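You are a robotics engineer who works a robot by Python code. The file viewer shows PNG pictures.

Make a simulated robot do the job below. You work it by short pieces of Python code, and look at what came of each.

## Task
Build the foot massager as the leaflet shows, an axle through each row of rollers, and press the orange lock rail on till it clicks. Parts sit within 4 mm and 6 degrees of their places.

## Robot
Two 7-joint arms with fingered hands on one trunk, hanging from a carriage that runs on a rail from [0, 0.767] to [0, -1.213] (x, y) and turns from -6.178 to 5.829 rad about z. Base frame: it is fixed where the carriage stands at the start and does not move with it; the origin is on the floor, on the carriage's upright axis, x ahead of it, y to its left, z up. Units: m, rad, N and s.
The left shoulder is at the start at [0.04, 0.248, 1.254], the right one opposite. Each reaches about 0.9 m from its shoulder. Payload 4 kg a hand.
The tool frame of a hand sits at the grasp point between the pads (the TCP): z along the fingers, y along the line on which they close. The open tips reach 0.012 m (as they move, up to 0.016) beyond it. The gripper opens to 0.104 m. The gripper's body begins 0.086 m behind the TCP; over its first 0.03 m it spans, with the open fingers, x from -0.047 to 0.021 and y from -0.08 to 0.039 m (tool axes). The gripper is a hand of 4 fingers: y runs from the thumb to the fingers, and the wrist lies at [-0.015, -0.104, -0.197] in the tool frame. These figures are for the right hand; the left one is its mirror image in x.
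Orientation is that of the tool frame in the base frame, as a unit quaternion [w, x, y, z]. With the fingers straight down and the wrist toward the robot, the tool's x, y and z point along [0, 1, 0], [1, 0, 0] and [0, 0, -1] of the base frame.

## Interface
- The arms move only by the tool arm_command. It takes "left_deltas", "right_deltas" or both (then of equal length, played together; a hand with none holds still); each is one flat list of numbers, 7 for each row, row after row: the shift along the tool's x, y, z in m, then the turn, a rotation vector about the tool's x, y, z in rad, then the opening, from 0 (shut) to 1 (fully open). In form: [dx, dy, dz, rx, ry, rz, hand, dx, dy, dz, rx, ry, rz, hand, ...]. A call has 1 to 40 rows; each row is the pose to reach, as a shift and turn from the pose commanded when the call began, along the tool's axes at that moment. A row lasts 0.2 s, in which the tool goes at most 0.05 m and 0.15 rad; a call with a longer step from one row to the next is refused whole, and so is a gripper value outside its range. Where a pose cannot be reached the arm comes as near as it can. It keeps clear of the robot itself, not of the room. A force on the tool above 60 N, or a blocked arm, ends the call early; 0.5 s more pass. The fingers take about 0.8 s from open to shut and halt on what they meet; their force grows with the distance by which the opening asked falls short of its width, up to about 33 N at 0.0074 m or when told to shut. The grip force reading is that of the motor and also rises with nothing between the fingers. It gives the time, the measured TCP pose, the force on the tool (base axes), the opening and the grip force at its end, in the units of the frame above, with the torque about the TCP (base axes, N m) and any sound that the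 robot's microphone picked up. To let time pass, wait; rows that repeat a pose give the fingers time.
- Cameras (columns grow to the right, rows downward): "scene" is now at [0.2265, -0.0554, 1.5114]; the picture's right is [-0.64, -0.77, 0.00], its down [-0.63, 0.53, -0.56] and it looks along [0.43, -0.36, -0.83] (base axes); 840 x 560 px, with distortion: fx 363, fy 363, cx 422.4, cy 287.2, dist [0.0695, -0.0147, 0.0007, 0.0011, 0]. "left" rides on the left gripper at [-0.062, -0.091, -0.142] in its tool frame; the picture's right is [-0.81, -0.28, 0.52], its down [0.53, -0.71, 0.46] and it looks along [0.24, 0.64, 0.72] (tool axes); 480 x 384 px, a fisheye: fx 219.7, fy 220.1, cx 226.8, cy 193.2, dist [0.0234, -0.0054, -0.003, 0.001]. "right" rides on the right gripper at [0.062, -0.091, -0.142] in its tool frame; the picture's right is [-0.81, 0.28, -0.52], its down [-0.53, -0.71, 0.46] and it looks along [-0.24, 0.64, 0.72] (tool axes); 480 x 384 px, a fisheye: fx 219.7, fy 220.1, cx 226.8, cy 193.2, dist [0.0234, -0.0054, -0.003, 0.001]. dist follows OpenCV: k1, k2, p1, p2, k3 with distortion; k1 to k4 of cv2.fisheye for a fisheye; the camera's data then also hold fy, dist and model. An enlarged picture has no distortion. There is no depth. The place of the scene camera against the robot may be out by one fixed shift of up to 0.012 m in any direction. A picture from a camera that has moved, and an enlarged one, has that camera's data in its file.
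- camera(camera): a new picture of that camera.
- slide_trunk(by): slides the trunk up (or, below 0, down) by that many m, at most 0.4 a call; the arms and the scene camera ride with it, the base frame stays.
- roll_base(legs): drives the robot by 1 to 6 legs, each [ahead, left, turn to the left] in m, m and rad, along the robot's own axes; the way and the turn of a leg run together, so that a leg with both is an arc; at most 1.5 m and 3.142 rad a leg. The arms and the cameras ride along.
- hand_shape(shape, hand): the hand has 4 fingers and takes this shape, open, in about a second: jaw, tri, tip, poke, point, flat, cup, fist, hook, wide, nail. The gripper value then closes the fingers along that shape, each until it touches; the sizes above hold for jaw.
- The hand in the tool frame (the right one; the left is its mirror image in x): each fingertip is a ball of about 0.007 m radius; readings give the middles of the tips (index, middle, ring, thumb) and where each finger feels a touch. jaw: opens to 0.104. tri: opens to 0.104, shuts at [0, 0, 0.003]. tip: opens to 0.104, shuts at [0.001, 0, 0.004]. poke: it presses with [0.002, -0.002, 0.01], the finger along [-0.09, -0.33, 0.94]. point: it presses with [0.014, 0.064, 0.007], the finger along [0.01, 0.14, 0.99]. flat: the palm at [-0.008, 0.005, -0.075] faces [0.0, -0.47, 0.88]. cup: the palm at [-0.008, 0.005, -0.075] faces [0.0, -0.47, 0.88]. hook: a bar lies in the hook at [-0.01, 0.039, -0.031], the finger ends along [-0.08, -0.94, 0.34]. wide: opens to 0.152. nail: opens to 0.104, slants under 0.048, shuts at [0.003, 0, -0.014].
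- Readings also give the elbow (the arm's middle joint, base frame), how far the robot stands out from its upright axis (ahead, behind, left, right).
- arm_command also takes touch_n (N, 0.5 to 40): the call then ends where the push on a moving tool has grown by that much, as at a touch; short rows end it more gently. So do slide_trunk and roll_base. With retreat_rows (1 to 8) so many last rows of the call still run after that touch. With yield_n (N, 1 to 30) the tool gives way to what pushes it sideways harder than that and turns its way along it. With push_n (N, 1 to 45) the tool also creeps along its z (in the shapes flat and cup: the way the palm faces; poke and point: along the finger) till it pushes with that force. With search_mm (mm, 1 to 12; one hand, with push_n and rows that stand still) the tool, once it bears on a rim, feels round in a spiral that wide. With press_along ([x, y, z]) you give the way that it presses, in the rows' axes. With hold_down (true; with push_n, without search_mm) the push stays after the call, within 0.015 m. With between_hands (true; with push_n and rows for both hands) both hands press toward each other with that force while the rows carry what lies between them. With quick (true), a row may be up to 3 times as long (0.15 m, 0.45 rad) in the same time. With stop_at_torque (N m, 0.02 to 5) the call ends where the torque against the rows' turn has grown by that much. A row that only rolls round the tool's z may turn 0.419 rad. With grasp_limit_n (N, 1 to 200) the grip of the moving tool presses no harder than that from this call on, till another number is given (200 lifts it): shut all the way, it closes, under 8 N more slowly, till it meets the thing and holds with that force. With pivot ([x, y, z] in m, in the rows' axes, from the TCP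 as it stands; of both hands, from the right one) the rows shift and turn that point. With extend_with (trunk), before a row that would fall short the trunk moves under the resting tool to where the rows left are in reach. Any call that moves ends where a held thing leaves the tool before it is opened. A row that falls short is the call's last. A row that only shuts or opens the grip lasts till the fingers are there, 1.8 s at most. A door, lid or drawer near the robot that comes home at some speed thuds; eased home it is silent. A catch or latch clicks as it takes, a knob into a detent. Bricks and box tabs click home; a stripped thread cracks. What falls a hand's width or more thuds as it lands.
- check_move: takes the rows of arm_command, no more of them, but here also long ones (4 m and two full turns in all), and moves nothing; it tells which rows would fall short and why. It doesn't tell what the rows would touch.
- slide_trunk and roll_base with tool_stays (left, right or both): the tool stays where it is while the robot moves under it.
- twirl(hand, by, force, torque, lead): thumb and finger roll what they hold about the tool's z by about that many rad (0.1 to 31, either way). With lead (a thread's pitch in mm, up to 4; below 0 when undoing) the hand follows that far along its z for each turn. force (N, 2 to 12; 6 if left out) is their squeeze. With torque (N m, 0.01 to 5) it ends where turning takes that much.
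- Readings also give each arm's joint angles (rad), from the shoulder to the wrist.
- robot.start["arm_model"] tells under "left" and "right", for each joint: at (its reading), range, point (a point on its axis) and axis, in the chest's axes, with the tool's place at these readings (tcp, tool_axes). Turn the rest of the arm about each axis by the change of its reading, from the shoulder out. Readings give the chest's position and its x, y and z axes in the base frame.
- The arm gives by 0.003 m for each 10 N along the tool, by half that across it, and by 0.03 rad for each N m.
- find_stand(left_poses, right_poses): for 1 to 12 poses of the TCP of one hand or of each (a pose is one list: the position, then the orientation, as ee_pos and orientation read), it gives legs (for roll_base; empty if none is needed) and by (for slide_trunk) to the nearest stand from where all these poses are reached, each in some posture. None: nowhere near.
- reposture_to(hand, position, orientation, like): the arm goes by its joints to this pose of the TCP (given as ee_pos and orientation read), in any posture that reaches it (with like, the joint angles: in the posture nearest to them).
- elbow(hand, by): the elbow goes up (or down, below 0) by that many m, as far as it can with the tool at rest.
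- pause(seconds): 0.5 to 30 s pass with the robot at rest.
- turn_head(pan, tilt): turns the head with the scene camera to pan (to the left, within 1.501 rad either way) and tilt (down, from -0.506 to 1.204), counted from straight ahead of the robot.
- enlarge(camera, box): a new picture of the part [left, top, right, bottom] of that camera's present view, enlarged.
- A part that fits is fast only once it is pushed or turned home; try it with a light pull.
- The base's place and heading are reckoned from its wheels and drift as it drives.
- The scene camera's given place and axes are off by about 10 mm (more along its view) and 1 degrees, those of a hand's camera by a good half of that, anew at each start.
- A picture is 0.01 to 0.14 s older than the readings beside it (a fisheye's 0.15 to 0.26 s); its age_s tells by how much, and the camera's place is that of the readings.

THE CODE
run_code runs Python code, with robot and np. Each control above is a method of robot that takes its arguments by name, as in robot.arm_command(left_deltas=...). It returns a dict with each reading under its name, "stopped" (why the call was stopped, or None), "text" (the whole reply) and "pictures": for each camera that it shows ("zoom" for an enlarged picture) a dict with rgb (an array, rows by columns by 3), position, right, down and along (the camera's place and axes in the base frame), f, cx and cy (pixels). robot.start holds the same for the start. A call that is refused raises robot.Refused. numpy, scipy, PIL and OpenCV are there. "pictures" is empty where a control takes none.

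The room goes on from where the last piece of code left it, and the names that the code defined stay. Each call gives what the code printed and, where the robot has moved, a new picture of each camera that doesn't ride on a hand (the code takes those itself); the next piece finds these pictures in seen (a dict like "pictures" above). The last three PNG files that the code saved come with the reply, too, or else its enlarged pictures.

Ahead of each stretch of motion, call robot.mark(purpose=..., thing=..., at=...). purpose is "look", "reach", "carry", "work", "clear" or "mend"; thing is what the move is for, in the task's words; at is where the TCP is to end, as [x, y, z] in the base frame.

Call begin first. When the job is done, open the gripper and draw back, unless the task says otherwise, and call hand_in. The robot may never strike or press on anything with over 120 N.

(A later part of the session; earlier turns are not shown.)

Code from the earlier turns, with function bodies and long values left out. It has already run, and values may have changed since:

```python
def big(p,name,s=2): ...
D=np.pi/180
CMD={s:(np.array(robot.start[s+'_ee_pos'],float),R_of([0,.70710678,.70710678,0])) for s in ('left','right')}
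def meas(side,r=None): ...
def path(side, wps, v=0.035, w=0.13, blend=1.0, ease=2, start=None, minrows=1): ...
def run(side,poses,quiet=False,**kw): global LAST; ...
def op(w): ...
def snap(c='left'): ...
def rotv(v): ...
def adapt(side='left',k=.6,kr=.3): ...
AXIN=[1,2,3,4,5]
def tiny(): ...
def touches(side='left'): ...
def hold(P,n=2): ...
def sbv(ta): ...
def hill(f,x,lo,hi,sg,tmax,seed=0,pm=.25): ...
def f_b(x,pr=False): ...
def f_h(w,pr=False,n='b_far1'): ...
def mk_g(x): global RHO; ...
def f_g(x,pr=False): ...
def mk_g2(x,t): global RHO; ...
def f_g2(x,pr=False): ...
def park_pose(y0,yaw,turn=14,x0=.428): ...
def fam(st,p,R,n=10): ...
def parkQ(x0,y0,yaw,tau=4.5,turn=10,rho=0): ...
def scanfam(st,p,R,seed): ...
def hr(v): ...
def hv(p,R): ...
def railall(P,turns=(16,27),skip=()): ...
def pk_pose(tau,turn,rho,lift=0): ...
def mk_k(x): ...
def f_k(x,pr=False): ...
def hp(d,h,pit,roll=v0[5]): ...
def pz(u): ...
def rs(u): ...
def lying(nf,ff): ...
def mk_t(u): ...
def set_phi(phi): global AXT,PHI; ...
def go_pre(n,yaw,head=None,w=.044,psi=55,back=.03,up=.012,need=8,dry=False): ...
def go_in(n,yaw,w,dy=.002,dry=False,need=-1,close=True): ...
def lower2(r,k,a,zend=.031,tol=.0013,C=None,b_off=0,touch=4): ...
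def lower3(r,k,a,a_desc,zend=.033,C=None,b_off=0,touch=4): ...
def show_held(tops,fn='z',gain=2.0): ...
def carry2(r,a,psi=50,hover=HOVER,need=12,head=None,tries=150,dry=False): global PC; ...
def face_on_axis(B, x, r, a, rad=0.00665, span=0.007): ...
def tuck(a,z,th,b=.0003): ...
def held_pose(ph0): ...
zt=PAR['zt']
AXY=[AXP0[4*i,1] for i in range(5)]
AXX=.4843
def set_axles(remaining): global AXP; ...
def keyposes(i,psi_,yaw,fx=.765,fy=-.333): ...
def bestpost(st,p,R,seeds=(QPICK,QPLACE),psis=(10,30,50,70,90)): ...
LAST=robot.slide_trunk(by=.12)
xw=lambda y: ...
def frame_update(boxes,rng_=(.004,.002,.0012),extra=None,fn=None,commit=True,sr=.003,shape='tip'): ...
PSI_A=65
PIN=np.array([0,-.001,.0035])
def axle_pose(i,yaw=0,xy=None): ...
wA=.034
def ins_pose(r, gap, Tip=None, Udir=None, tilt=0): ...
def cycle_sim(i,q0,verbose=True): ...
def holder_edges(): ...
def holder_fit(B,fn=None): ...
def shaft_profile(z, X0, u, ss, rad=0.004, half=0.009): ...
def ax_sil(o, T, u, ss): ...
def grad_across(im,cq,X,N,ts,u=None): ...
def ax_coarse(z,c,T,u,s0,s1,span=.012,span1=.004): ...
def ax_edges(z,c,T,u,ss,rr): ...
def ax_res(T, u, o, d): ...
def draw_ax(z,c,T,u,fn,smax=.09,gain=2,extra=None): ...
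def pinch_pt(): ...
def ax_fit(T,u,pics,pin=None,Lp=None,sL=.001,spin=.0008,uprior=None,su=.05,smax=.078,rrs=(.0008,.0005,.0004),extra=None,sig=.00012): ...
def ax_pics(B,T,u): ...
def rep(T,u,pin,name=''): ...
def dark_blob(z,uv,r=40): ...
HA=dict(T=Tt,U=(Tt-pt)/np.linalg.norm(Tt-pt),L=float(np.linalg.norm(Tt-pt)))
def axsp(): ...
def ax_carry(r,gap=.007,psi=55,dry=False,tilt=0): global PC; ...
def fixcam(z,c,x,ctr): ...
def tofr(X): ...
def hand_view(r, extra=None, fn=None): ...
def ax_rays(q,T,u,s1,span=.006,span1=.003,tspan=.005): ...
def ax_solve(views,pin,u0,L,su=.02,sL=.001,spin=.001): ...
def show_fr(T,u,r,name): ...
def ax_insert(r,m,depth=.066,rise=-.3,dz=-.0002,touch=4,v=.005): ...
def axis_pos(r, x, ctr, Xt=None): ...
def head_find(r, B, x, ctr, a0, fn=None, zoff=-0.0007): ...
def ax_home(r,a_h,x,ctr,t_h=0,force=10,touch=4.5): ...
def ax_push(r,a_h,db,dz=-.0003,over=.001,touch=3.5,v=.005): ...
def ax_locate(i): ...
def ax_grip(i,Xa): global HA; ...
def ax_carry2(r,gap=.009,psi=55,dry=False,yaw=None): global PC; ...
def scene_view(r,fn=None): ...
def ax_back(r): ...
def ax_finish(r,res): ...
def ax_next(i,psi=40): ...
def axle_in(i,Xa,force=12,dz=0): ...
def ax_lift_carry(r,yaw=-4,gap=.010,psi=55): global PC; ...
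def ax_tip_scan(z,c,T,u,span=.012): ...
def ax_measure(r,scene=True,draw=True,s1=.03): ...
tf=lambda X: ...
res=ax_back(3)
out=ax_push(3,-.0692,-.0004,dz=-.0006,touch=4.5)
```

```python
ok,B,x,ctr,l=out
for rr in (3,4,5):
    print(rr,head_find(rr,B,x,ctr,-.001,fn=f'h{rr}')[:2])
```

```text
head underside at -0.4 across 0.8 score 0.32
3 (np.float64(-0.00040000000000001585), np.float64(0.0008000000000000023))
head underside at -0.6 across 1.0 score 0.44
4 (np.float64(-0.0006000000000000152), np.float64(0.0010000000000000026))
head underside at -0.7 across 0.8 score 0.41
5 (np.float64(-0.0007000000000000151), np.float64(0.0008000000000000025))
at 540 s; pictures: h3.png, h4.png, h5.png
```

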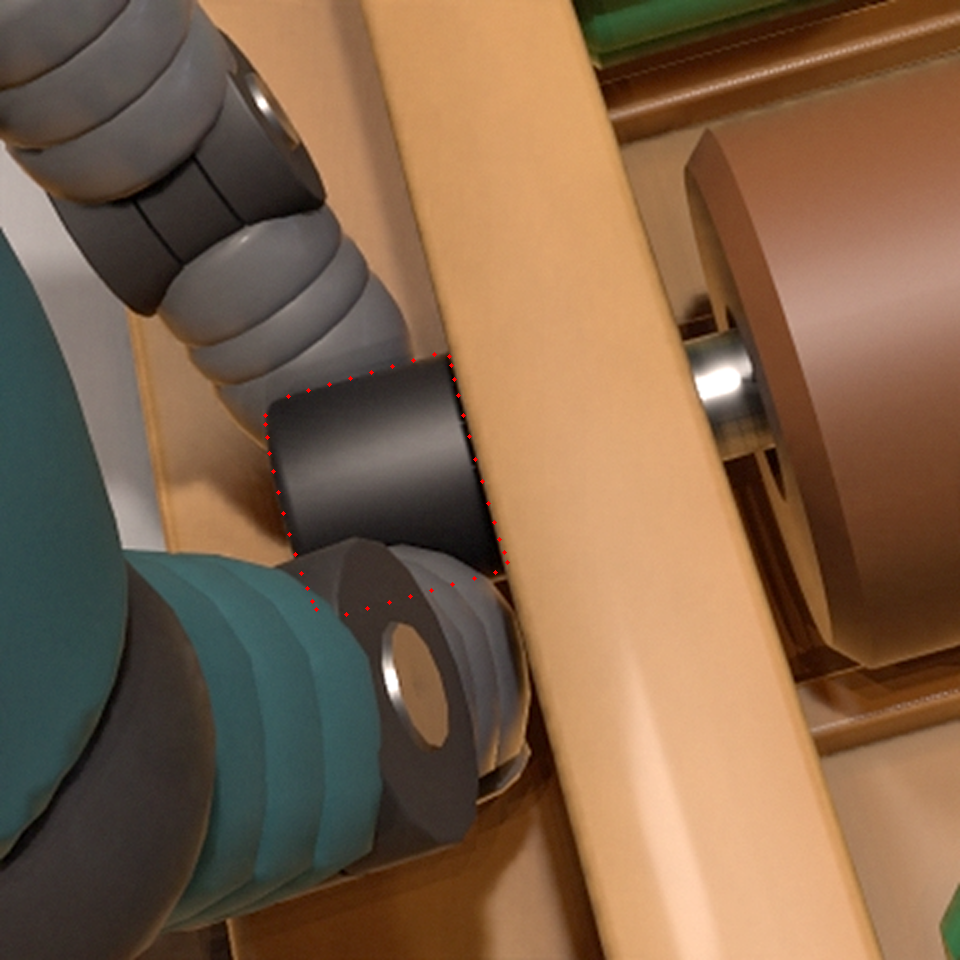

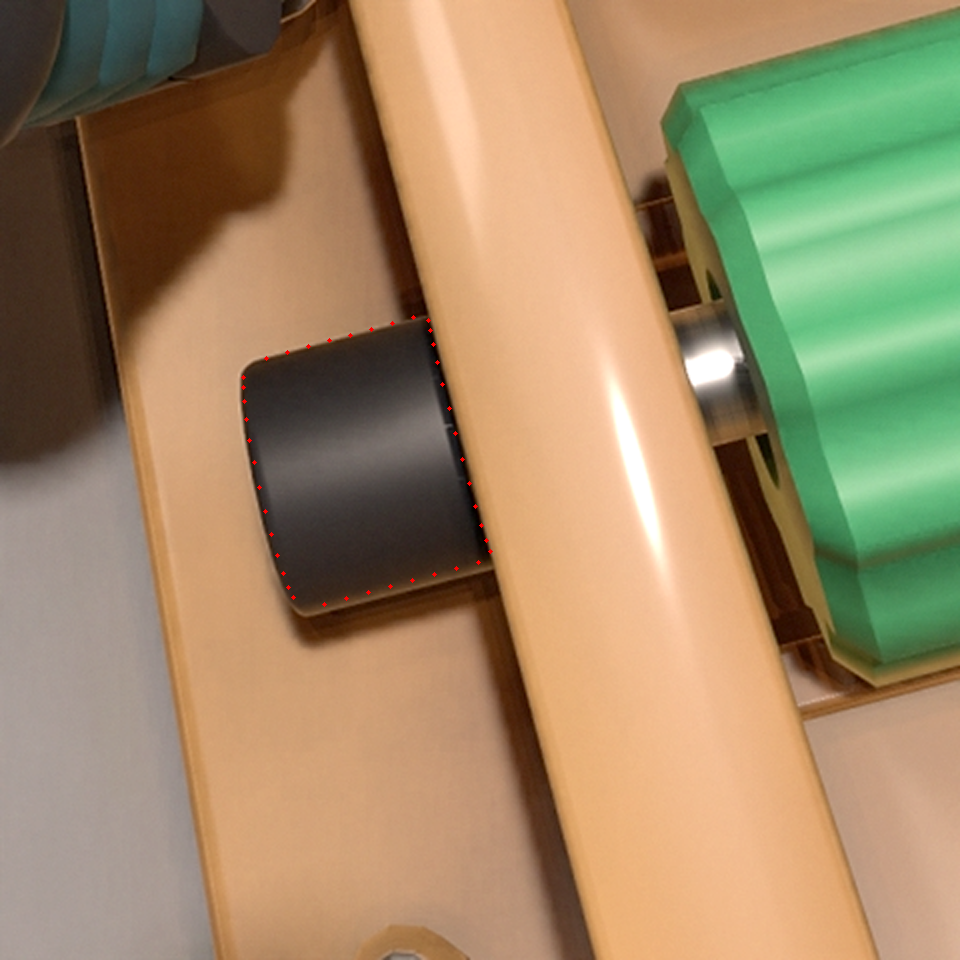

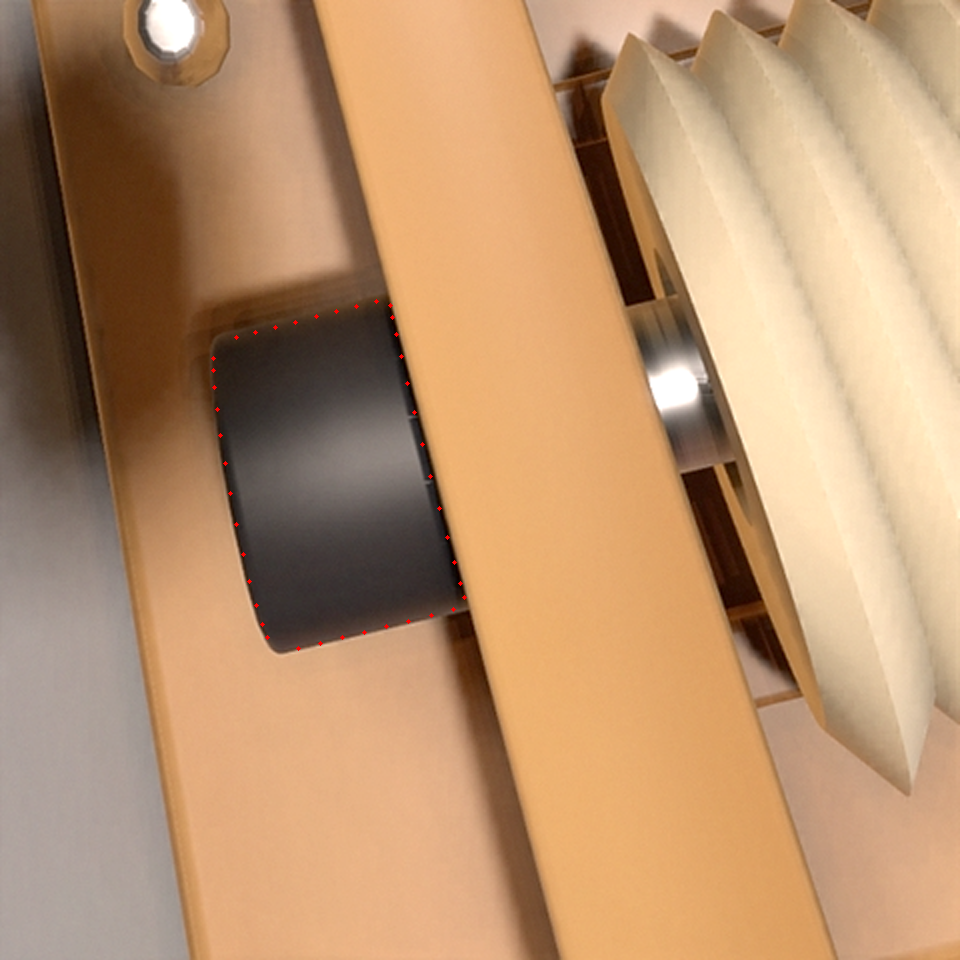

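```python
def ax_finish(r,res):
    a_h,t_h,x,ctr=res;a2,t2,l=ax_home(r,a_h,x,ctr,t_h*.5)
    if len(touches())!=2 or not .006<LAST['left_width']<.0155: print('!! odd grip');return None
    zh=(t2-.86*l[1])/.5;print('head height off',round(zh*1000,1))
    return ax_push(r,a2,-.5*l[1]-.0003,dz=-.0002-np.clip(.3*zh,-.002,.0006),touch=4.5)
print(AXIN)
Xa=ax_next(1);print(Xa)
```

```text
[1, 2]
[array([-0.0069, -0.0176,  0.0051])]
plan 0.93 [0. 0. 0. 0. 0. 0. 0. 0. 0. 0.] 17 rows psi 40 {'e': np.float64(0.0001), 'm': 0.37, 'c': 0.164, 'q': array([ 1.99,  0.78,  2.18,  1.75,  0.05,  1.37, -1.95]), 'el': array([ 0.5 , -0.49,  1.23]), 'dq': 0.09}
[(12, 'ax2', 13, 4), (20, 'ax1', 13, 0), (30, 'nearwall', 0, 4)] every row is in reach
t544.9 stop=None pos=[ 0.5047 -0.2611  0.8551] err=[-0.9 -0.   0.4] rerr=[-0.2 -0.  -0.1] F=[-0.1, -1.4, 0.3] w=0.0338 g=0.1 q=[1.974, 0.775, 2.189, 1.751, 0.065, 1.363, -1.962] el=[0.4994, -0.4965, 1.2275] chest=[0.0, -0.264, 1.1597]
    ["left joints allow a turn about the tool's z of: [1.222, -1.047]"]
holder seen at [-0.9  0.4 -0.7] turn [0.09 0.01 0.13] sd [0.4 0.8 0.2] 262 0.05
axle at [ 0.4834 -0.2616  0.7901] shaft offset [-0.2 -0.4] 0.037
[ 0.48325794 -0.26197646  0.79010108]
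at 545 s; pictures: scene, l.png
```

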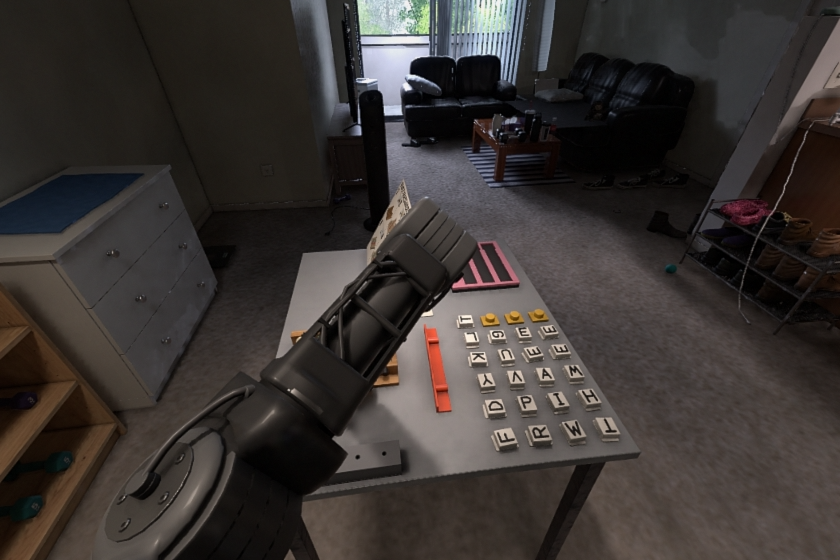

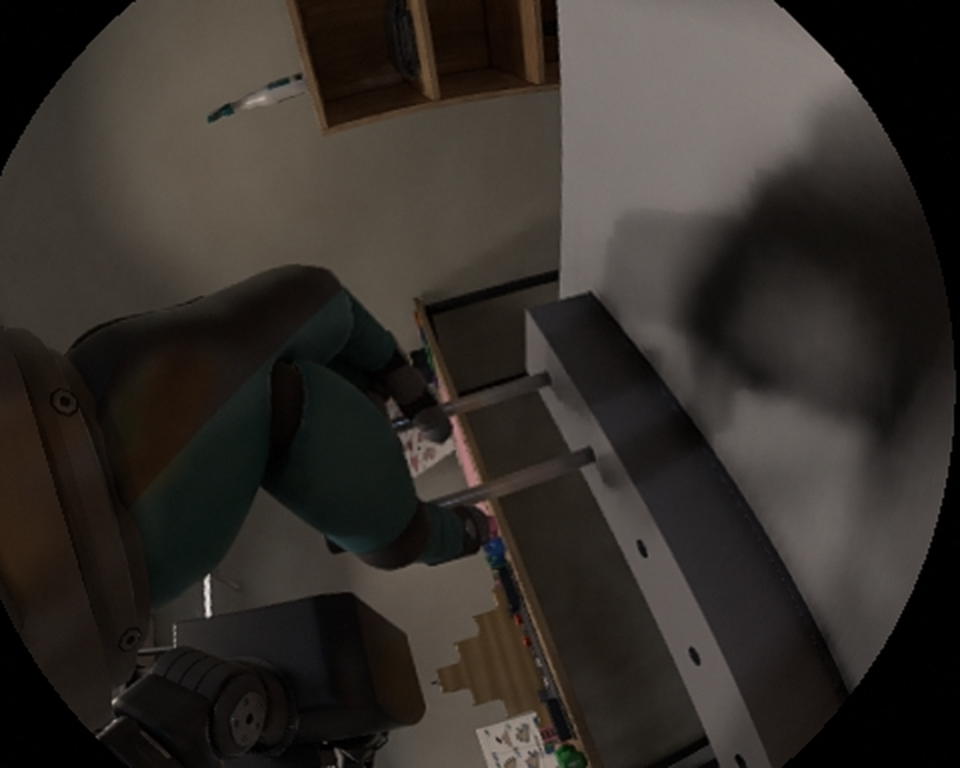

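```python
print(ax_grip(1,Xa));print(HA,LAST['left_fingertips'])
```

```text
holder seen at [-1.7 -0.1 -0.8] turn [0.07 0.   0.09] sd [0.4 0.9 0.2] 246 0.05
axle at [ 0.4826 -0.2621  0.79  ] shaft offset [-0.3 -0.6] 0.036
shaft in tool [-0.  -1.3  3.4] off 1.5 -0.3
holder seen at [ 1.5  0.5 -1. ] turn [ 0.04 -0.    0.08] sd [0.4 0.9 0.2] 241 0.04
axle at [ 0.4858 -0.2616  0.7898] shaft offset [-0.6 -1. ] 0.037
shaft in tool [-2.  -1.7 -0.8] off -3.1 -0.7
t548.4 stop=None pos=[ 0.4834 -0.2618  0.8436] err=[-0.2 -0.5 -0.9] rerr=[-0.2 -0.1 -0. ] F=[-2.5, 0.2, 1.4] w=0.0009 g=12.5 q=[1.969, 0.763, 2.225, 1.81, 0.075, 1.309, -1.936] el=[0.4945, -0.5015, 1.2267] chest=[-0.0002, -0.2639, 1.1597]
    ['left_touch: [[-0.0031, 0.0026, 0.0001], -, -, [-0.0009, -0.0045, -0.0013]]', "left joints allow a turn about the tool's z of: [1.222, -1.222]"]
[[-0.0013, 0.0056, 0.0038], [0.0074, -0.0041, -0.0493], [0.025, -0.0059, -0.0581], [-0.0004, -0.0082, 0.0029]]
holder seen at [0.2 1.5 0.3] turn [0.09 0.02 0.28] sd [0.5 1.  0.2] 241 0.04
L 85.0 psi 64.7 yaw 1.7
True
{'T': array([-0.07908855, -0.00761732,  0.03453127]), 'U': array([-0.90715616, -0.0784591 ,  0.41341488]), 'L': 0.08497825319903898} [[-0.0013, 0.0056, 0.0038], [0.0074, -0.0041, -0.0493], [0.025, -0.0059, -0.0581], [-0.0004, -0.0082, 0.0029]]
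at 548 s; pictures: scene, l.png
```

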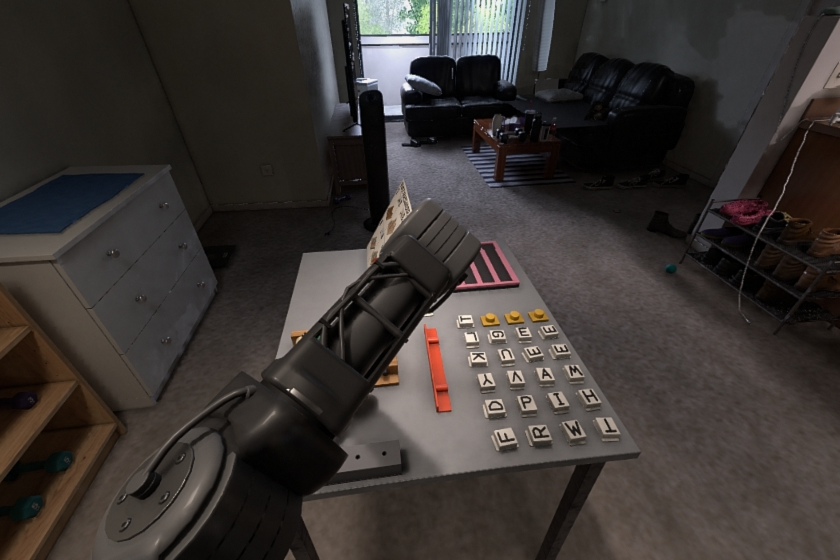

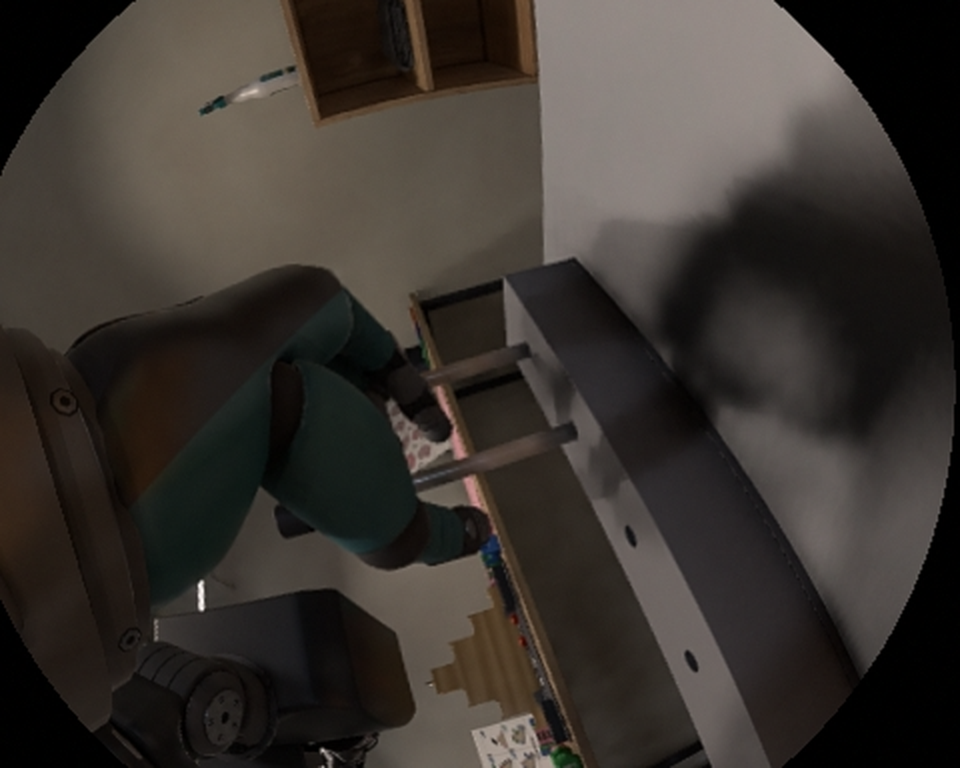

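```python
pc,Rc=CMD['left'];robot.mark(purpose='carry',thing='axle to row 2',at=ins_pose(2,.010)[0].tolist())
ok=run('left',path('left',[(pc+[0,0,.024],Rc)],v=.009,blend=.5));print(LAST['left_fingertips'])
B=snap();big(B,'l');x,ctr=holder_fit(B)
```

```text
t549.6 stop=None pos=[ 0.4795 -0.261   0.8644] err=[-4.   0.7 -3.5] rerr=[-0.2  0.1  0. ] F=[-7.8, 0.8, -7.8] w=0.0004 g=12.1 q=[2.018, 0.717, 2.161, 1.859, 0.073, 1.321, -1.967] el=[0.4865, -0.5025, 1.2397] chest=[-0.0012, -0.2631, 1.1583]
    ['left_touch: [[-0.0028, 0.0044, -0.0063], -, -, [-0.0028, -0.002, -0.006]]', "left joints allow a turn about the tool's z of: [1.222, -1.047]"]
[[-0.0015, 0.0032, 0.0026], [0.0076, -0.0029, -0.0576], [0.0258, -0.0037, -0.0656], [-0.0026, -0.0047, 0.0024]]
holder seen at [ 2.  -0.2  1.9] turn [0.02 0.01 0.09] sd [0.4 0.8 0.2] 259 0.01
at 550 s; pictures: scene, l.png
```

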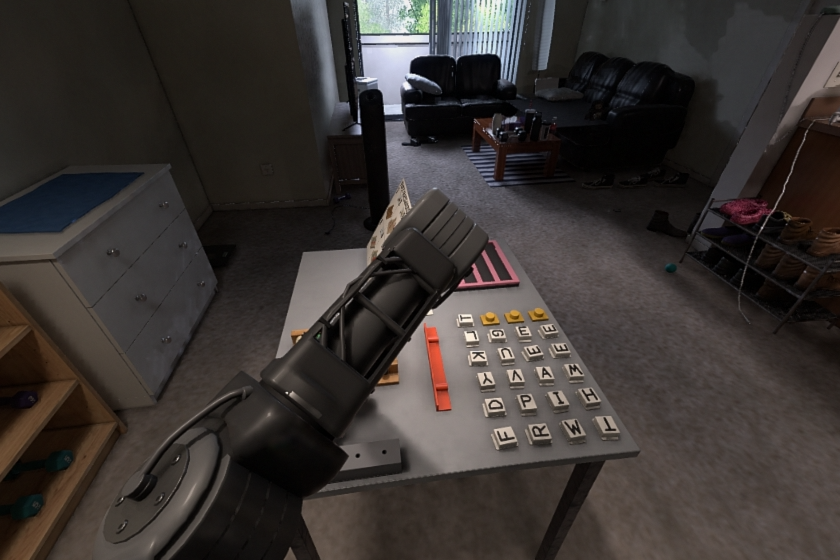

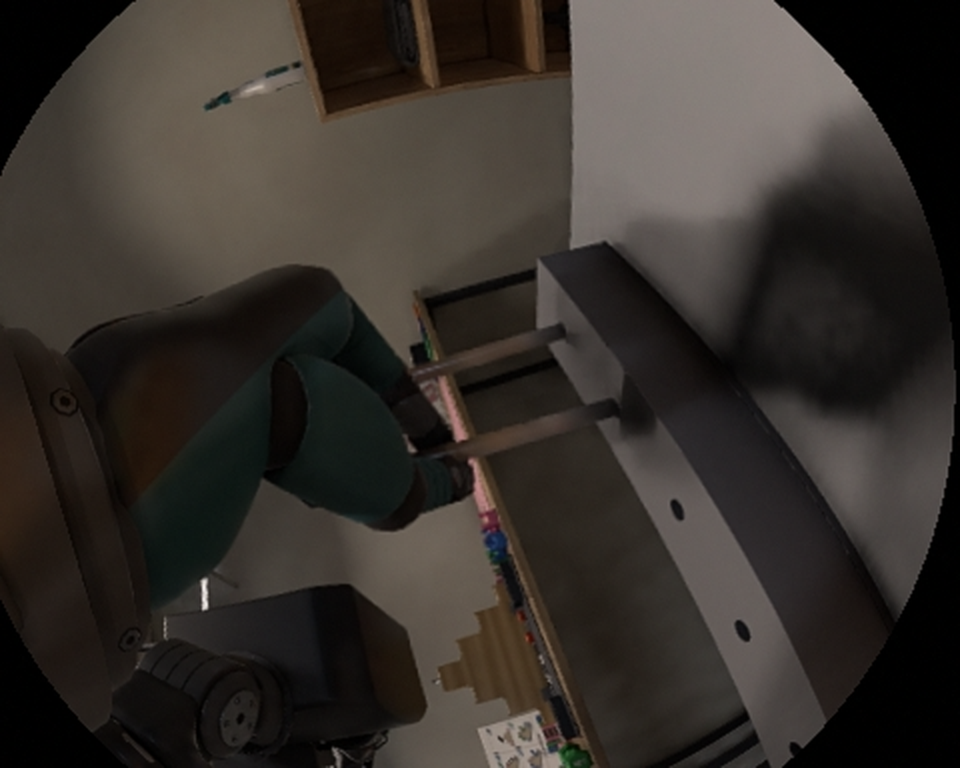

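```python
AXIN.append(2);AXIN.sort();set_axles([0,1]);print(AXIN)
pc,Rc=CMD['left'];pk,Rk=axle_pose(1,xy=[.4843,-.2618]);pk=pk+.002*Rk[:,2]+[0,0,-.0005]
robot.mark(purpose='mend',thing='axle',at=pk.tolist())
run('left',[(pc,Rc,op(wA))]);pc,Rc=CMD['left']
p1=pk+[.012,0,.002];p2=pk+[.005,0,0]
ok=run('left',hold(path('left',[(p1,Rk,op(wA)),(p2,Rk,op(wA),.4)],v=.009,blend=.6),1))
def shaft_off(i):
    Xb=ax_locate(i);p,R=meas('left');s=R.T@(np.array([*Xb[:2],(p+R@PIN)[2]])-p);perp=np.array([np.cos(PSI_A*D),0,np.sin(PSI_A*D)]);dd=(s-[0,0,.0017])@perp;dy=s[1]+.001
    print('shaft in tool',(s*1000).round(1),'off',round(dd*1000,1),round(dy*1000,1));return dd,dy,perp
dd,dy,perp=shaft_off(1)
```

```text
[1, 2]
t552.4 stop=None pos=[ 0.4787 -0.262   0.8652] err=[-4.8 -0.3 -2.7] rerr=[-0.1 -0.  -0.1] F=[0.1, 0.6, 0.2] w=0.0349 g=0.1 q=[2.016, 0.716, 2.169, 1.864, 0.075, 1.314, -1.958] el=[0.4865, -0.5061, 1.241] chest=[-0.0011, -0.264, 1.1594]
    ["left joints allow a turn about the tool's z of: [1.222, -1.222]"]
t554.0 stop=None pos=[ 0.4916 -0.2605  0.8446] err=[ 0.9  0.3 -0.3] rerr=[-0.2 -0.1 -0.1] F=[0.1, -1.0, -0.5] w=0.0351 g=0.0 q=[1.969, 0.771, 2.217, 1.787, 0.068, 1.323, -1.939] el=[0.4981, -0.497, 1.2237] chest=[-0.0011, -0.264, 1.1594]
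    ["left joints allow a turn about the tool's z of: [1.222, -1.047]"]
holder seen at [0.9 0.3 0.7] turn [0.09 0.   0.24] sd [0.4 0.9 0.2] 250 0.05
axle at [ 0.4852 -0.2617  0.7915] shaft offset [0.8 1.5] 0.037
shaft in tool [1.  0.3 5.7] off 4.1 1.3
at 554 s; pictures: scene, l.png
```

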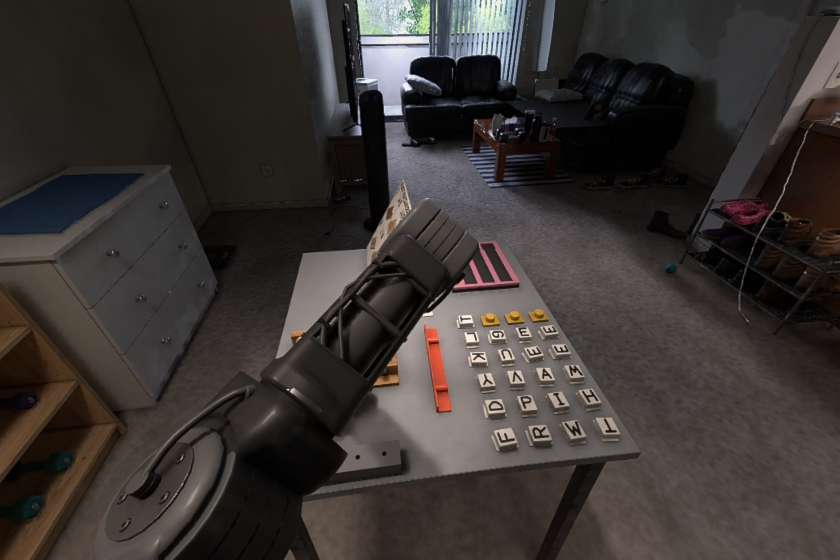

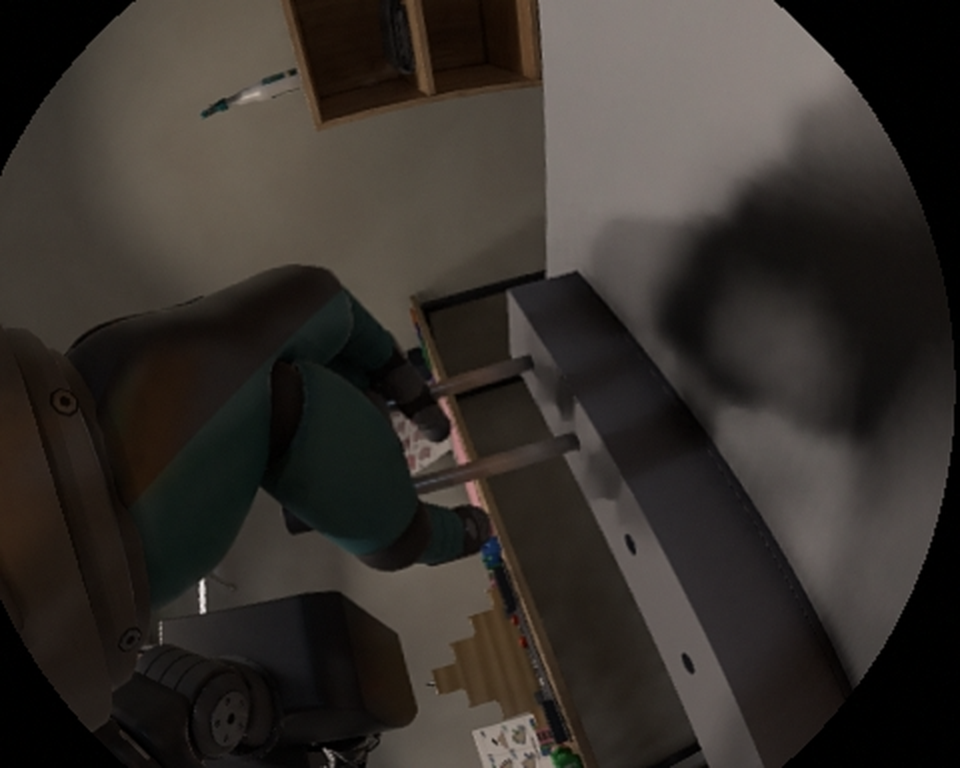

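```python
pc,Rc=CMD['left'];d=Rc@(.0031*perp+[0,.0005,0])
run('left',hold([(pc+.5*d,Rc,op(wA)),(pc+d,Rc,op(wA))],2))
dd,dy,perp=shaft_off(1)
```

```text
t554.9 stop=None pos=[ 0.488  -0.2602  0.8439] err=[ 0.4  0.1 -1. ] rerr=[-0.2 -0.1 -0.1] F=[-1.0, -0.1, 0.0] w=0.0351 g=0.1 q=[1.97, 0.77, 2.218, 1.799, 0.07, 1.316, -1.937] el=[0.4995, -0.4961, 1.2248] chest=[-0.0011, -0.264, 1.1594]
    ["left joints allow a turn about the tool's z of: [1.222, -1.047]"]
holder seen at [1.5 0.8 0.1] turn [ 0.09 -0.01  0.28] sd [0.4 0.9 0.2] 243 0.04
axle at [ 0.4858 -0.2613  0.7909] shaft offset [0.9 1.6] 0.036
shaft in tool [-0.8  0.5  1.8] off -0.2 1.5
at 555 s; pictures: scene, l.png
```

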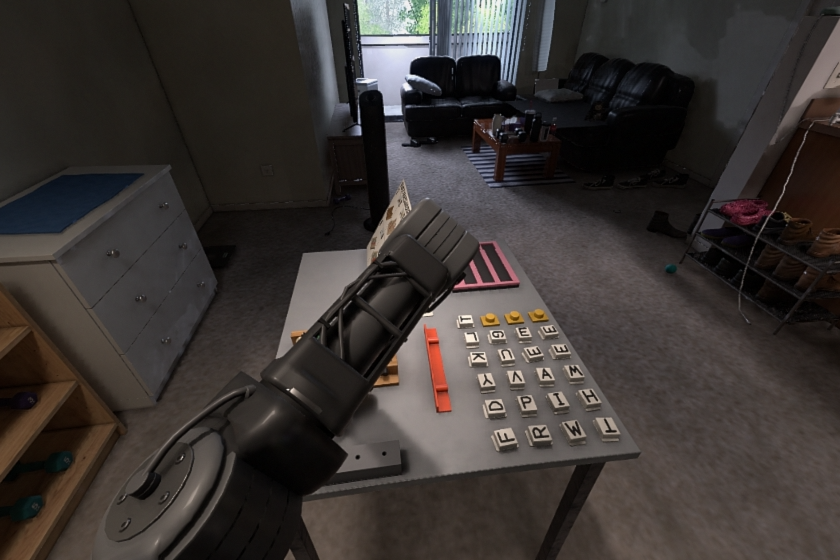

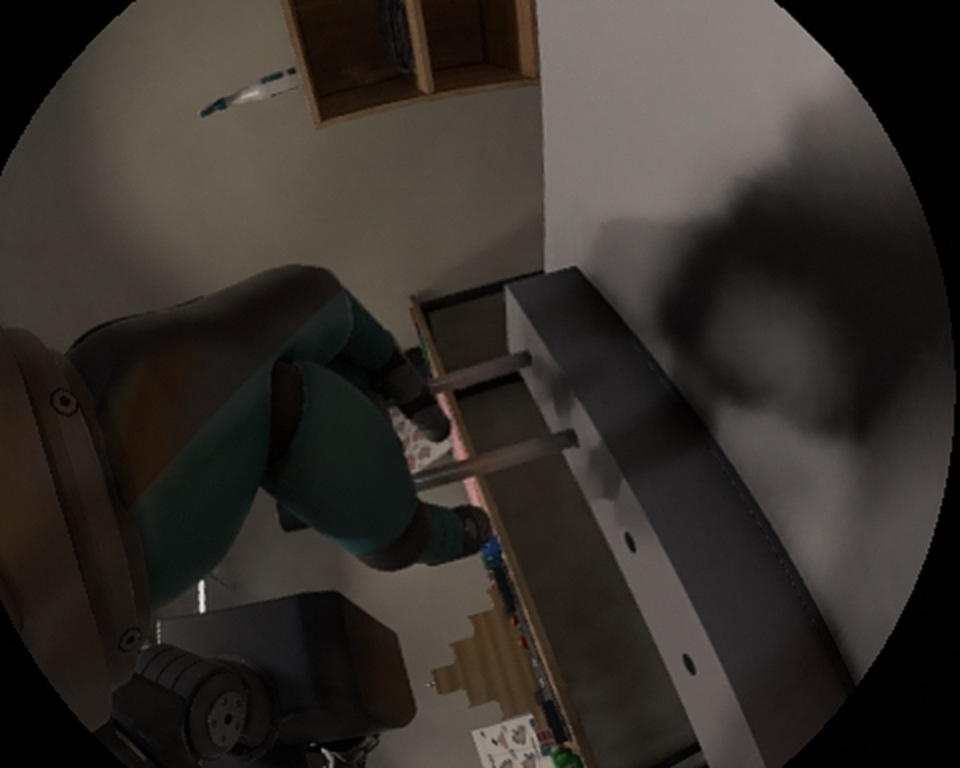

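```python
def ax_close(i,force=12):
    global HA
    pc,Rc=CMD['left'];run('left',[(pc,Rc,0.)],grasp_limit_n=force);print(LAST['left_fingertips'])
    B=snap();x,ctr=holder_fit(B);p,R=meas('left');pt=pinch_pt();tt=touches()
    if len(tt)!=2 or LAST['left_width']>.006: print('!! odd grip');return False
    Xb=(np.array([AXX,AXY[i],zt+.006])-ctr)@rotv(x[3:]).T+ctr+x[:3];Tt=R.T@(Xb-p);L=float(np.linalg.norm(Tt-pt));U=(Tt-pt)/L
    print('L',round(L*1000,1),'psi',round(np.degrees(np.arctan2(-U[0],U[2])),1),'yaw',round(np.degrees(np.arcsin(U[1])),1))
    U=np.array([-np.sin(65.5*D),-np.tan(4.5*D),np.cos(65.5*D)]);U/=np.linalg.norm(U);HA=dict(T=pt+L*U,U=U,L=L);AXIN.remove(i+1);set_axles(list(range(i)));adapt(k=.7,kr=.5);return True
print(ax_close(1))
```

```text
t557.0 stop=None pos=[ 0.4869 -0.2606  0.8455] err=[-0.7 -0.3  0.6] rerr=[-0.2 -0.1 -0.1] F=[-2.7, 0.3, 0.6] w=0.0048 g=8.5 q=[1.97, 0.768, 2.22, 1.801, 0.07, 1.314, -1.936] el=[0.4995, -0.4961, 1.2248] chest=[-0.0013, -0.264, 1.1594]
    ['left_touch: [[-0.0033, 0.003, 0.0018], -, -, [-0.0007, -0.0042, 0.0012]]', "left joints allow a turn about the tool's z of: [1.222, -1.047]"]
[[-0.0022, 0.0074, 0.0041], [0.0092, -0.004, -0.0517], [0.0253, -0.0076, -0.0608], [0.0005, -0.0096, 0.0025]]
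holder seen at [ 1.   0.6 -0.1] turn [0.04 0.01 0.13] sd [0.5 1.  0.2] 242 0.04
L 86.4 psi 64.2 yaw 0.1
True
at 557 s; pictures: scene, 1934_zoom.png, 1935_zoom.png, 1936_zoom.png
```

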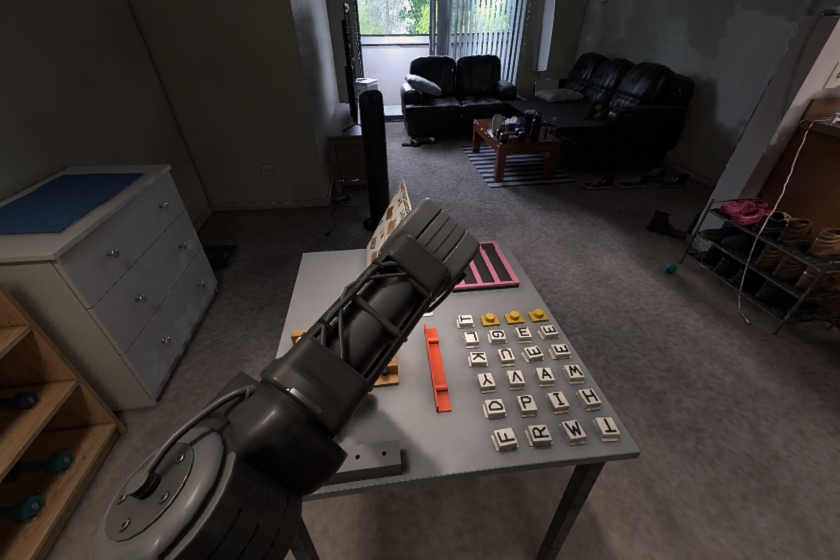

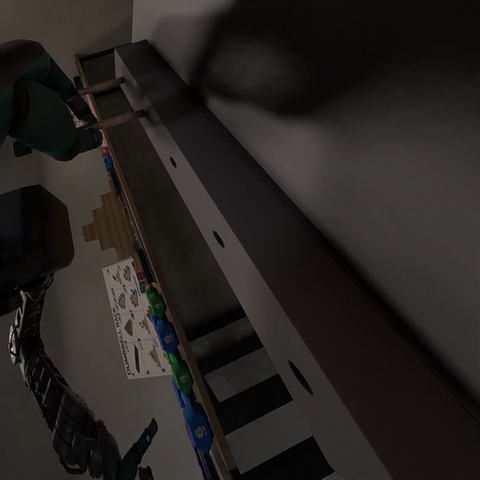

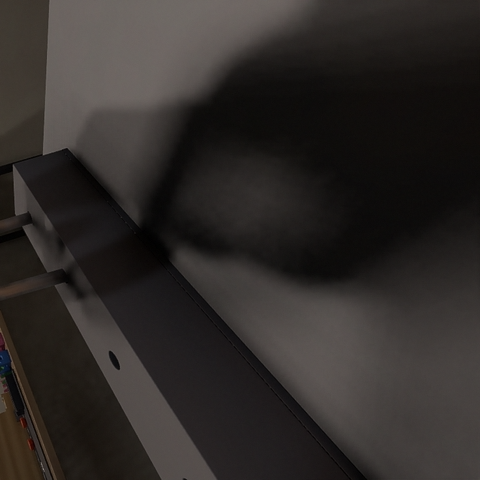

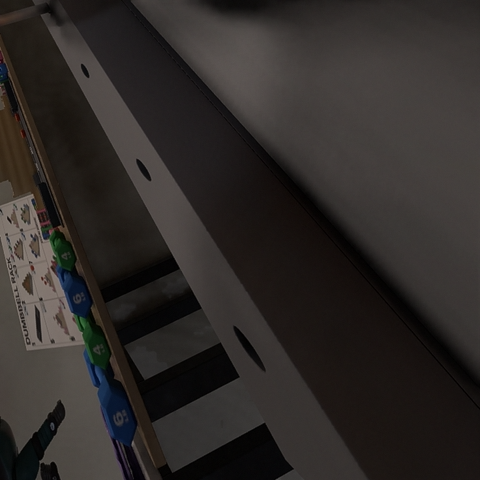

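```python
pc,Rc=CMD['left'];robot.mark(purpose='carry',thing='axle to row 2',at=ins_pose(2,.010)[0].tolist())
ok=run('left',path('left',[(pc+[.0015,0,.004],Rc),(pc+[.003,0,.024],Rc)],v=.007,blend=.5),touch_n=3.5);print(LAST['left_fingertips']);tiny()
```

```text
!! ended short stopped in row 2 (left hand): the force on the tool changed by as much as was asked; the commanded pose now lies on the row's line, as far along as the tool got [ -4.    1.2 -23.5]
t558.0 stop=stopped in row 2 (left hand): the force on the tool changed by as much as was asked; the commanded pose now lies on the row's line, as far along as the tool got pos=[ 0.4861 -0.2593  0.8458] err=[0. 0. 0.] rerr=[0. 0. 0.] F=[-3.4, -0.3, 1.2] w=0.0034 g=11.4 q=[1.972, 0.768, 2.215, 1.801, 0.068, 1.316, -1.937] el=[0.4977, -0.4989, 1.2272] chest=[-0.0014, -0.264, 1.1595]
    ['left_touch: [[-0.0024, 0.0014, 0.0022], -, -, [-0.0008, -0.0054, 0.0012]]', "left joints allow a turn about the tool's z of: [1.222, -1.047]", "stopped in row 2 (left hand): the force on the tool changed by as much as was asked; the commanded pose now lies on the row's line, as far along as the tool got"]
[[-0.0005, 0.006, 0.0051], [0.0091, -0.0024, -0.0588], [0.0258, -0.0054, -0.0653], [0.0005, -0.0096, 0.0025]]
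at 558 s; pictures: scene, t.png
```

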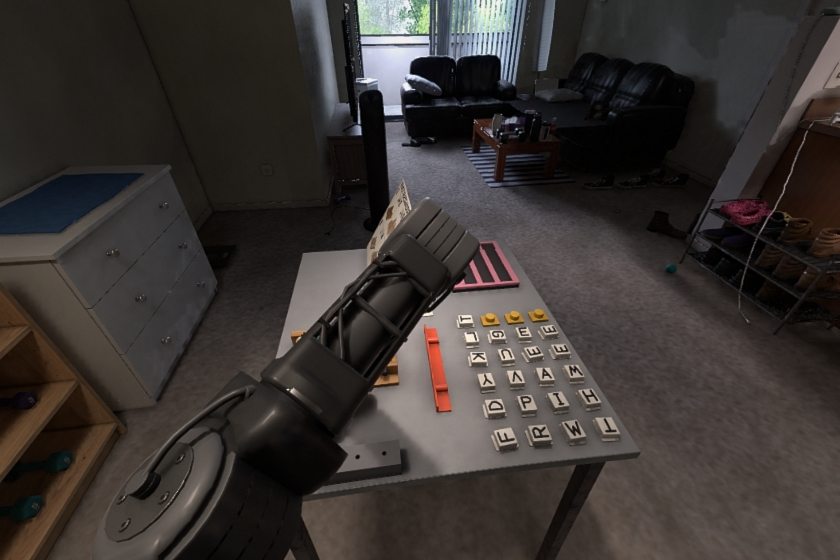

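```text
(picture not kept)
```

```python
pc,Rc=CMD['left']
ok=run('left',hold(path('left',[(pc+[-.0015,-.0005,.003],Rc),(pc+[-.0015,-.0005,.024],Rc)],v=.007,blend=.5),1),touch_n=8);print(LAST['left_fingertips'])
B=snap();big(B,'l')
```

```text
!! ended short stopped in row 5 (left hand): the force on the tool changed by as much as was asked; the commanded pose now lies on the row's line, as far along as the tool got [ -2.1   0.2 -10. ]
t559.5 stop=stopped in row 5 (left hand): the force on the tool changed by as much as was asked; the commanded pose now lies on the row's line, as far along as the tool got pos=[ 0.4825 -0.2596  0.8598] err=[0. 0. 0.] rerr=[0. 0. 0.] F=[-7.0, -0.4, 4.3] w=0.0038 g=12.3 q=[2.002, 0.738, 2.178, 1.836, 0.066, 1.323, -1.955] el=[0.4926, -0.5008, 1.2396] chest=[-0.0019, -0.2647, 1.1585]
    ['left_touch: [[-0.0016, 0.0017, -0.0023], -, -, [-0.0011, -0.0037, -0.0038]]', "left joints allow a turn about the tool's z of: [1.222, -1.047]", "stopped in row 5 (left hand): the force on the tool changed by as much as was asked; the commanded pose now lies on the row's line, as far along as the tool got"]
[[-0.0018, 0.004, 0.0039], [0.0092, -0.0036, -0.0591], [0.0258, -0.0054, -0.0653], [0.0005, -0.0062, 0.0004]]
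at 560 s; pictures: scene, l.png
```

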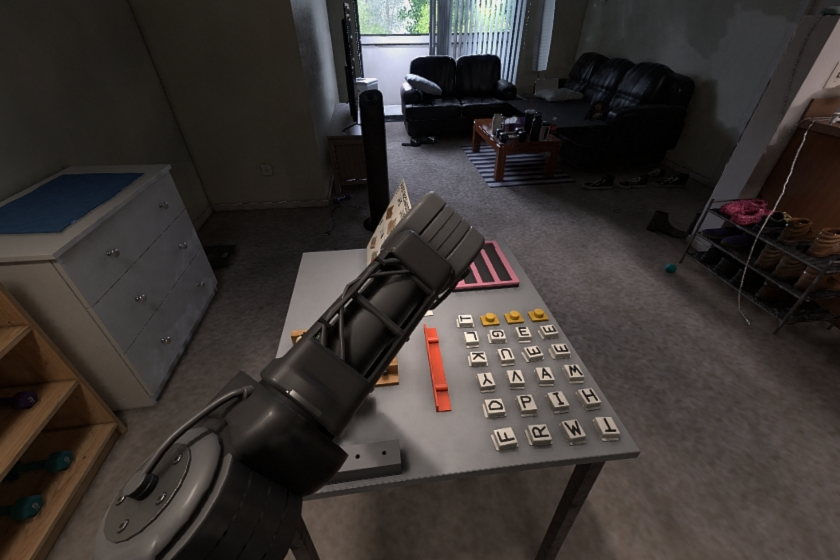

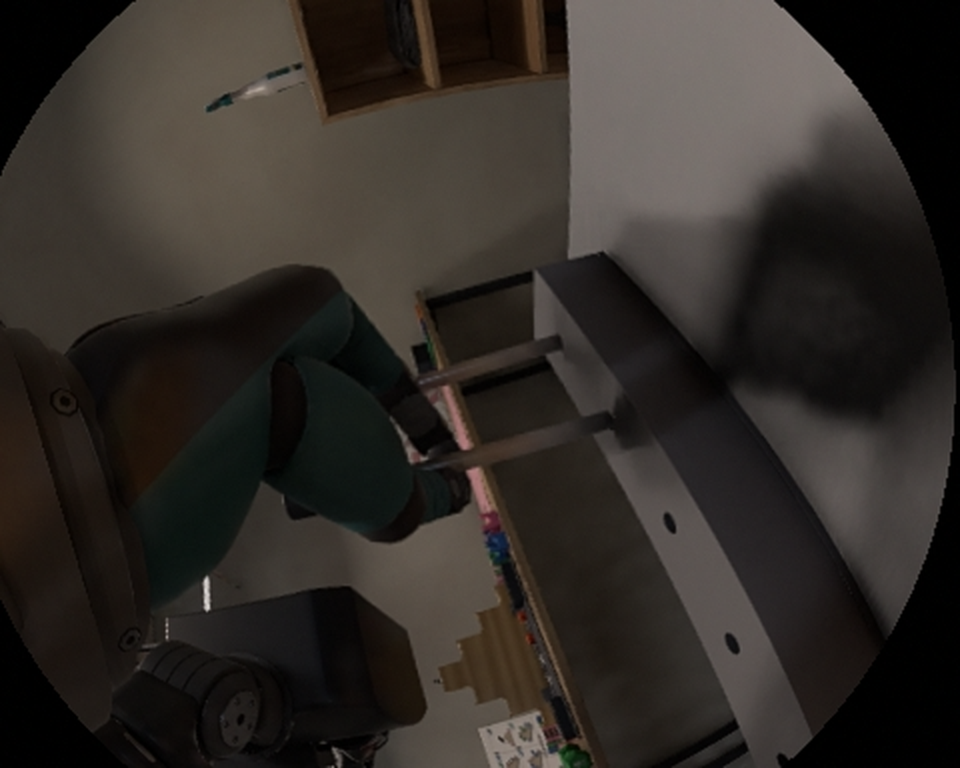

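```python
print(PIN,PSI_A,wA,AXX,AXY)
B=snap();x,ctr=holder_fit(B);p,R=meas('left');Ri=rotv(x[3:]).T
Xs=Ri@(p+R@pinch_pt()-ctr-x[:3])+ctr;print('shaft at contact, from hole',((Xs-[AXX,AXY[1],zt])*1000).round(1))
Xb=ax_locate(1)
```

```text
[ 0.     -0.001   0.0035] 65 0.034 0.4843 [np.float64(-0.21211054223191605), np.float64(-0.26209404465086017), np.float64(-0.3120775470698043), np.float64(-0.3620610494887484), np.float64(-0.4120445519076925)]
holder seen at [ 1.5  1.2 -0.2] turn [ 0.05 -0.02  0.16] sd [0.4 0.9 0.2] 263 0.02
shaft at contact, from hole [  0.    0.3 109.2]
holder seen at [ 1.5  1.2 -0.2] turn [ 0.05 -0.02  0.16] sd [0.4 0.8 0.2] 263 0.02
axle at [ 0.4858 -0.2608  0.7906] shaft offset [1.4 2.5] 0.032
at 560 s; pictures: l.png
```

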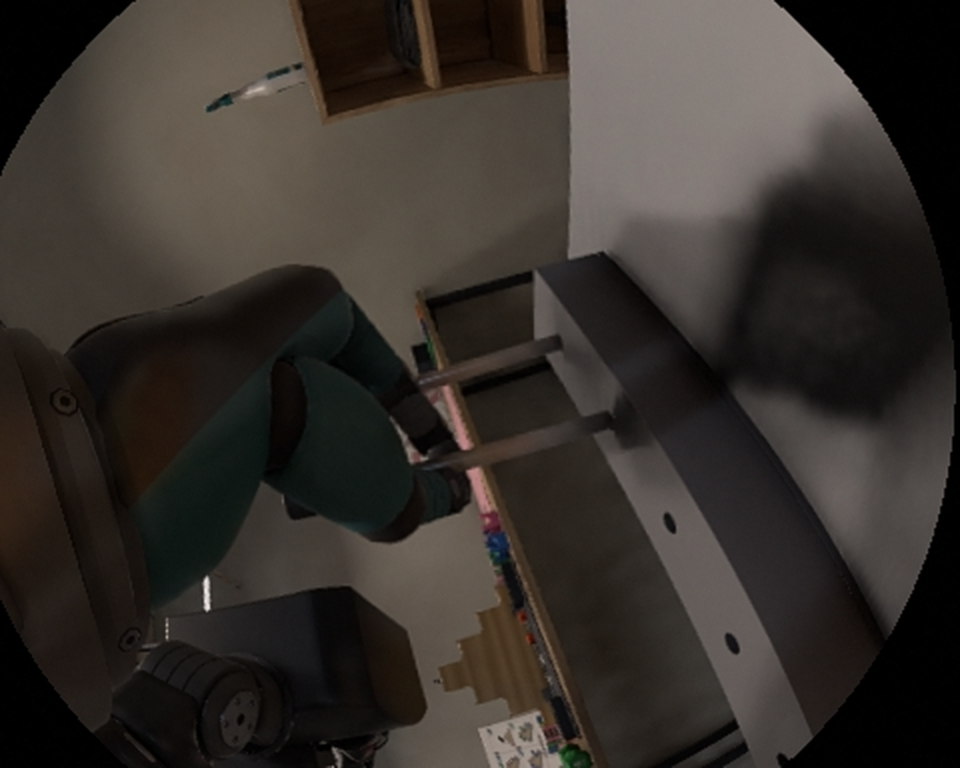

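```python
AXIN.append(2);AXIN.sort();set_axles([0,1])
pc,Rc=CMD['left'];pk,Rk=axle_pose(1,xy=[.4843,-.2618]);pk=pk+.002*Rk[:,2]+[0,0,-.0005]
robot.mark(purpose='mend',thing='axle',at=pk.tolist())
run('left',[(pc,Rc,op(wA))],quiet=True);pc,Rc=CMD['left']
p1=pk+[.011,0,.002];p2=pk+[.0045,0,0]
ok=run('left',hold(path('left',[(p1,Rk,op(wA)),(p2,Rk,op(wA),.4)],v=.009,blend=.6),1))
def shaft_off2(i,lean=None):
    B=snap();x,ctr=holder_fit(B);Xa=(np.array([AXX,AXY[i],zt+.04])-ctr)@rotv(x[3:]).T+ctr+x[:3];Xb=ax_locate(i);o=Xb[:2]-Xa[:2]
    if lean is not None:
        m=np.linalg.norm(o)*np.sign(o[1]);n=np.array([.49,.87]);lx=np.clip(m/n[0],-lean,lean);o=np.array([lx,(m-lx*n[0])/n[1]])
    p,R=meas('left');s=R.T@(np.array([*(Xa[:2]+o),(p+R@PIN)[2]])-p);perp=np.array([np.cos(PSI_A*D),0,np.sin(PSI_A*D)])
    print('lean',(o*1000).round(1),'shaft in tool',(s*1000).round(1),'perp',round(s@perp*1000,1),'dy',round(s[1]*1000+1,1));return s@perp,s[1]+.001,perp
pp,dy,perp=shaft_off2(1,.0024)
```

```text
t563.5 stop=None pos=[ 0.4947 -0.2606  0.8438] err=[ 4.5  0.2 -1.1] rerr=[-0.4 -0.2 -0. ] F=[0.8, -0.3, -0.9] w=0.0336 g=0.0 q=[1.972, 0.782, 2.217, 1.775, 0.066, 1.328, -1.939] el=[0.4994, -0.4956, 1.2269] chest=[-0.0005, -0.264, 1.1578]
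    ["left joints allow a turn about the tool's z of: [1.222, -1.047]"]
holder seen at [ 0.5  1.7 -0.5] turn [0.06 0.02 0.12] sd [0.4 0.8 0.2] 257 0.05
holder seen at [ 0.4  1.7 -0.5] turn [0.07 0.02 0.12] sd [0.4 0.8 0.2] 258 0.06
axle at [ 0.4847 -0.2604  0.7903] shaft offset [0.3 0.6] 0.037
lean [1.4 0. ] shaft in tool [2.3 0.3 8.4] perp 8.6 dy 1.3
at 564 s; pictures: scene, l.png
```

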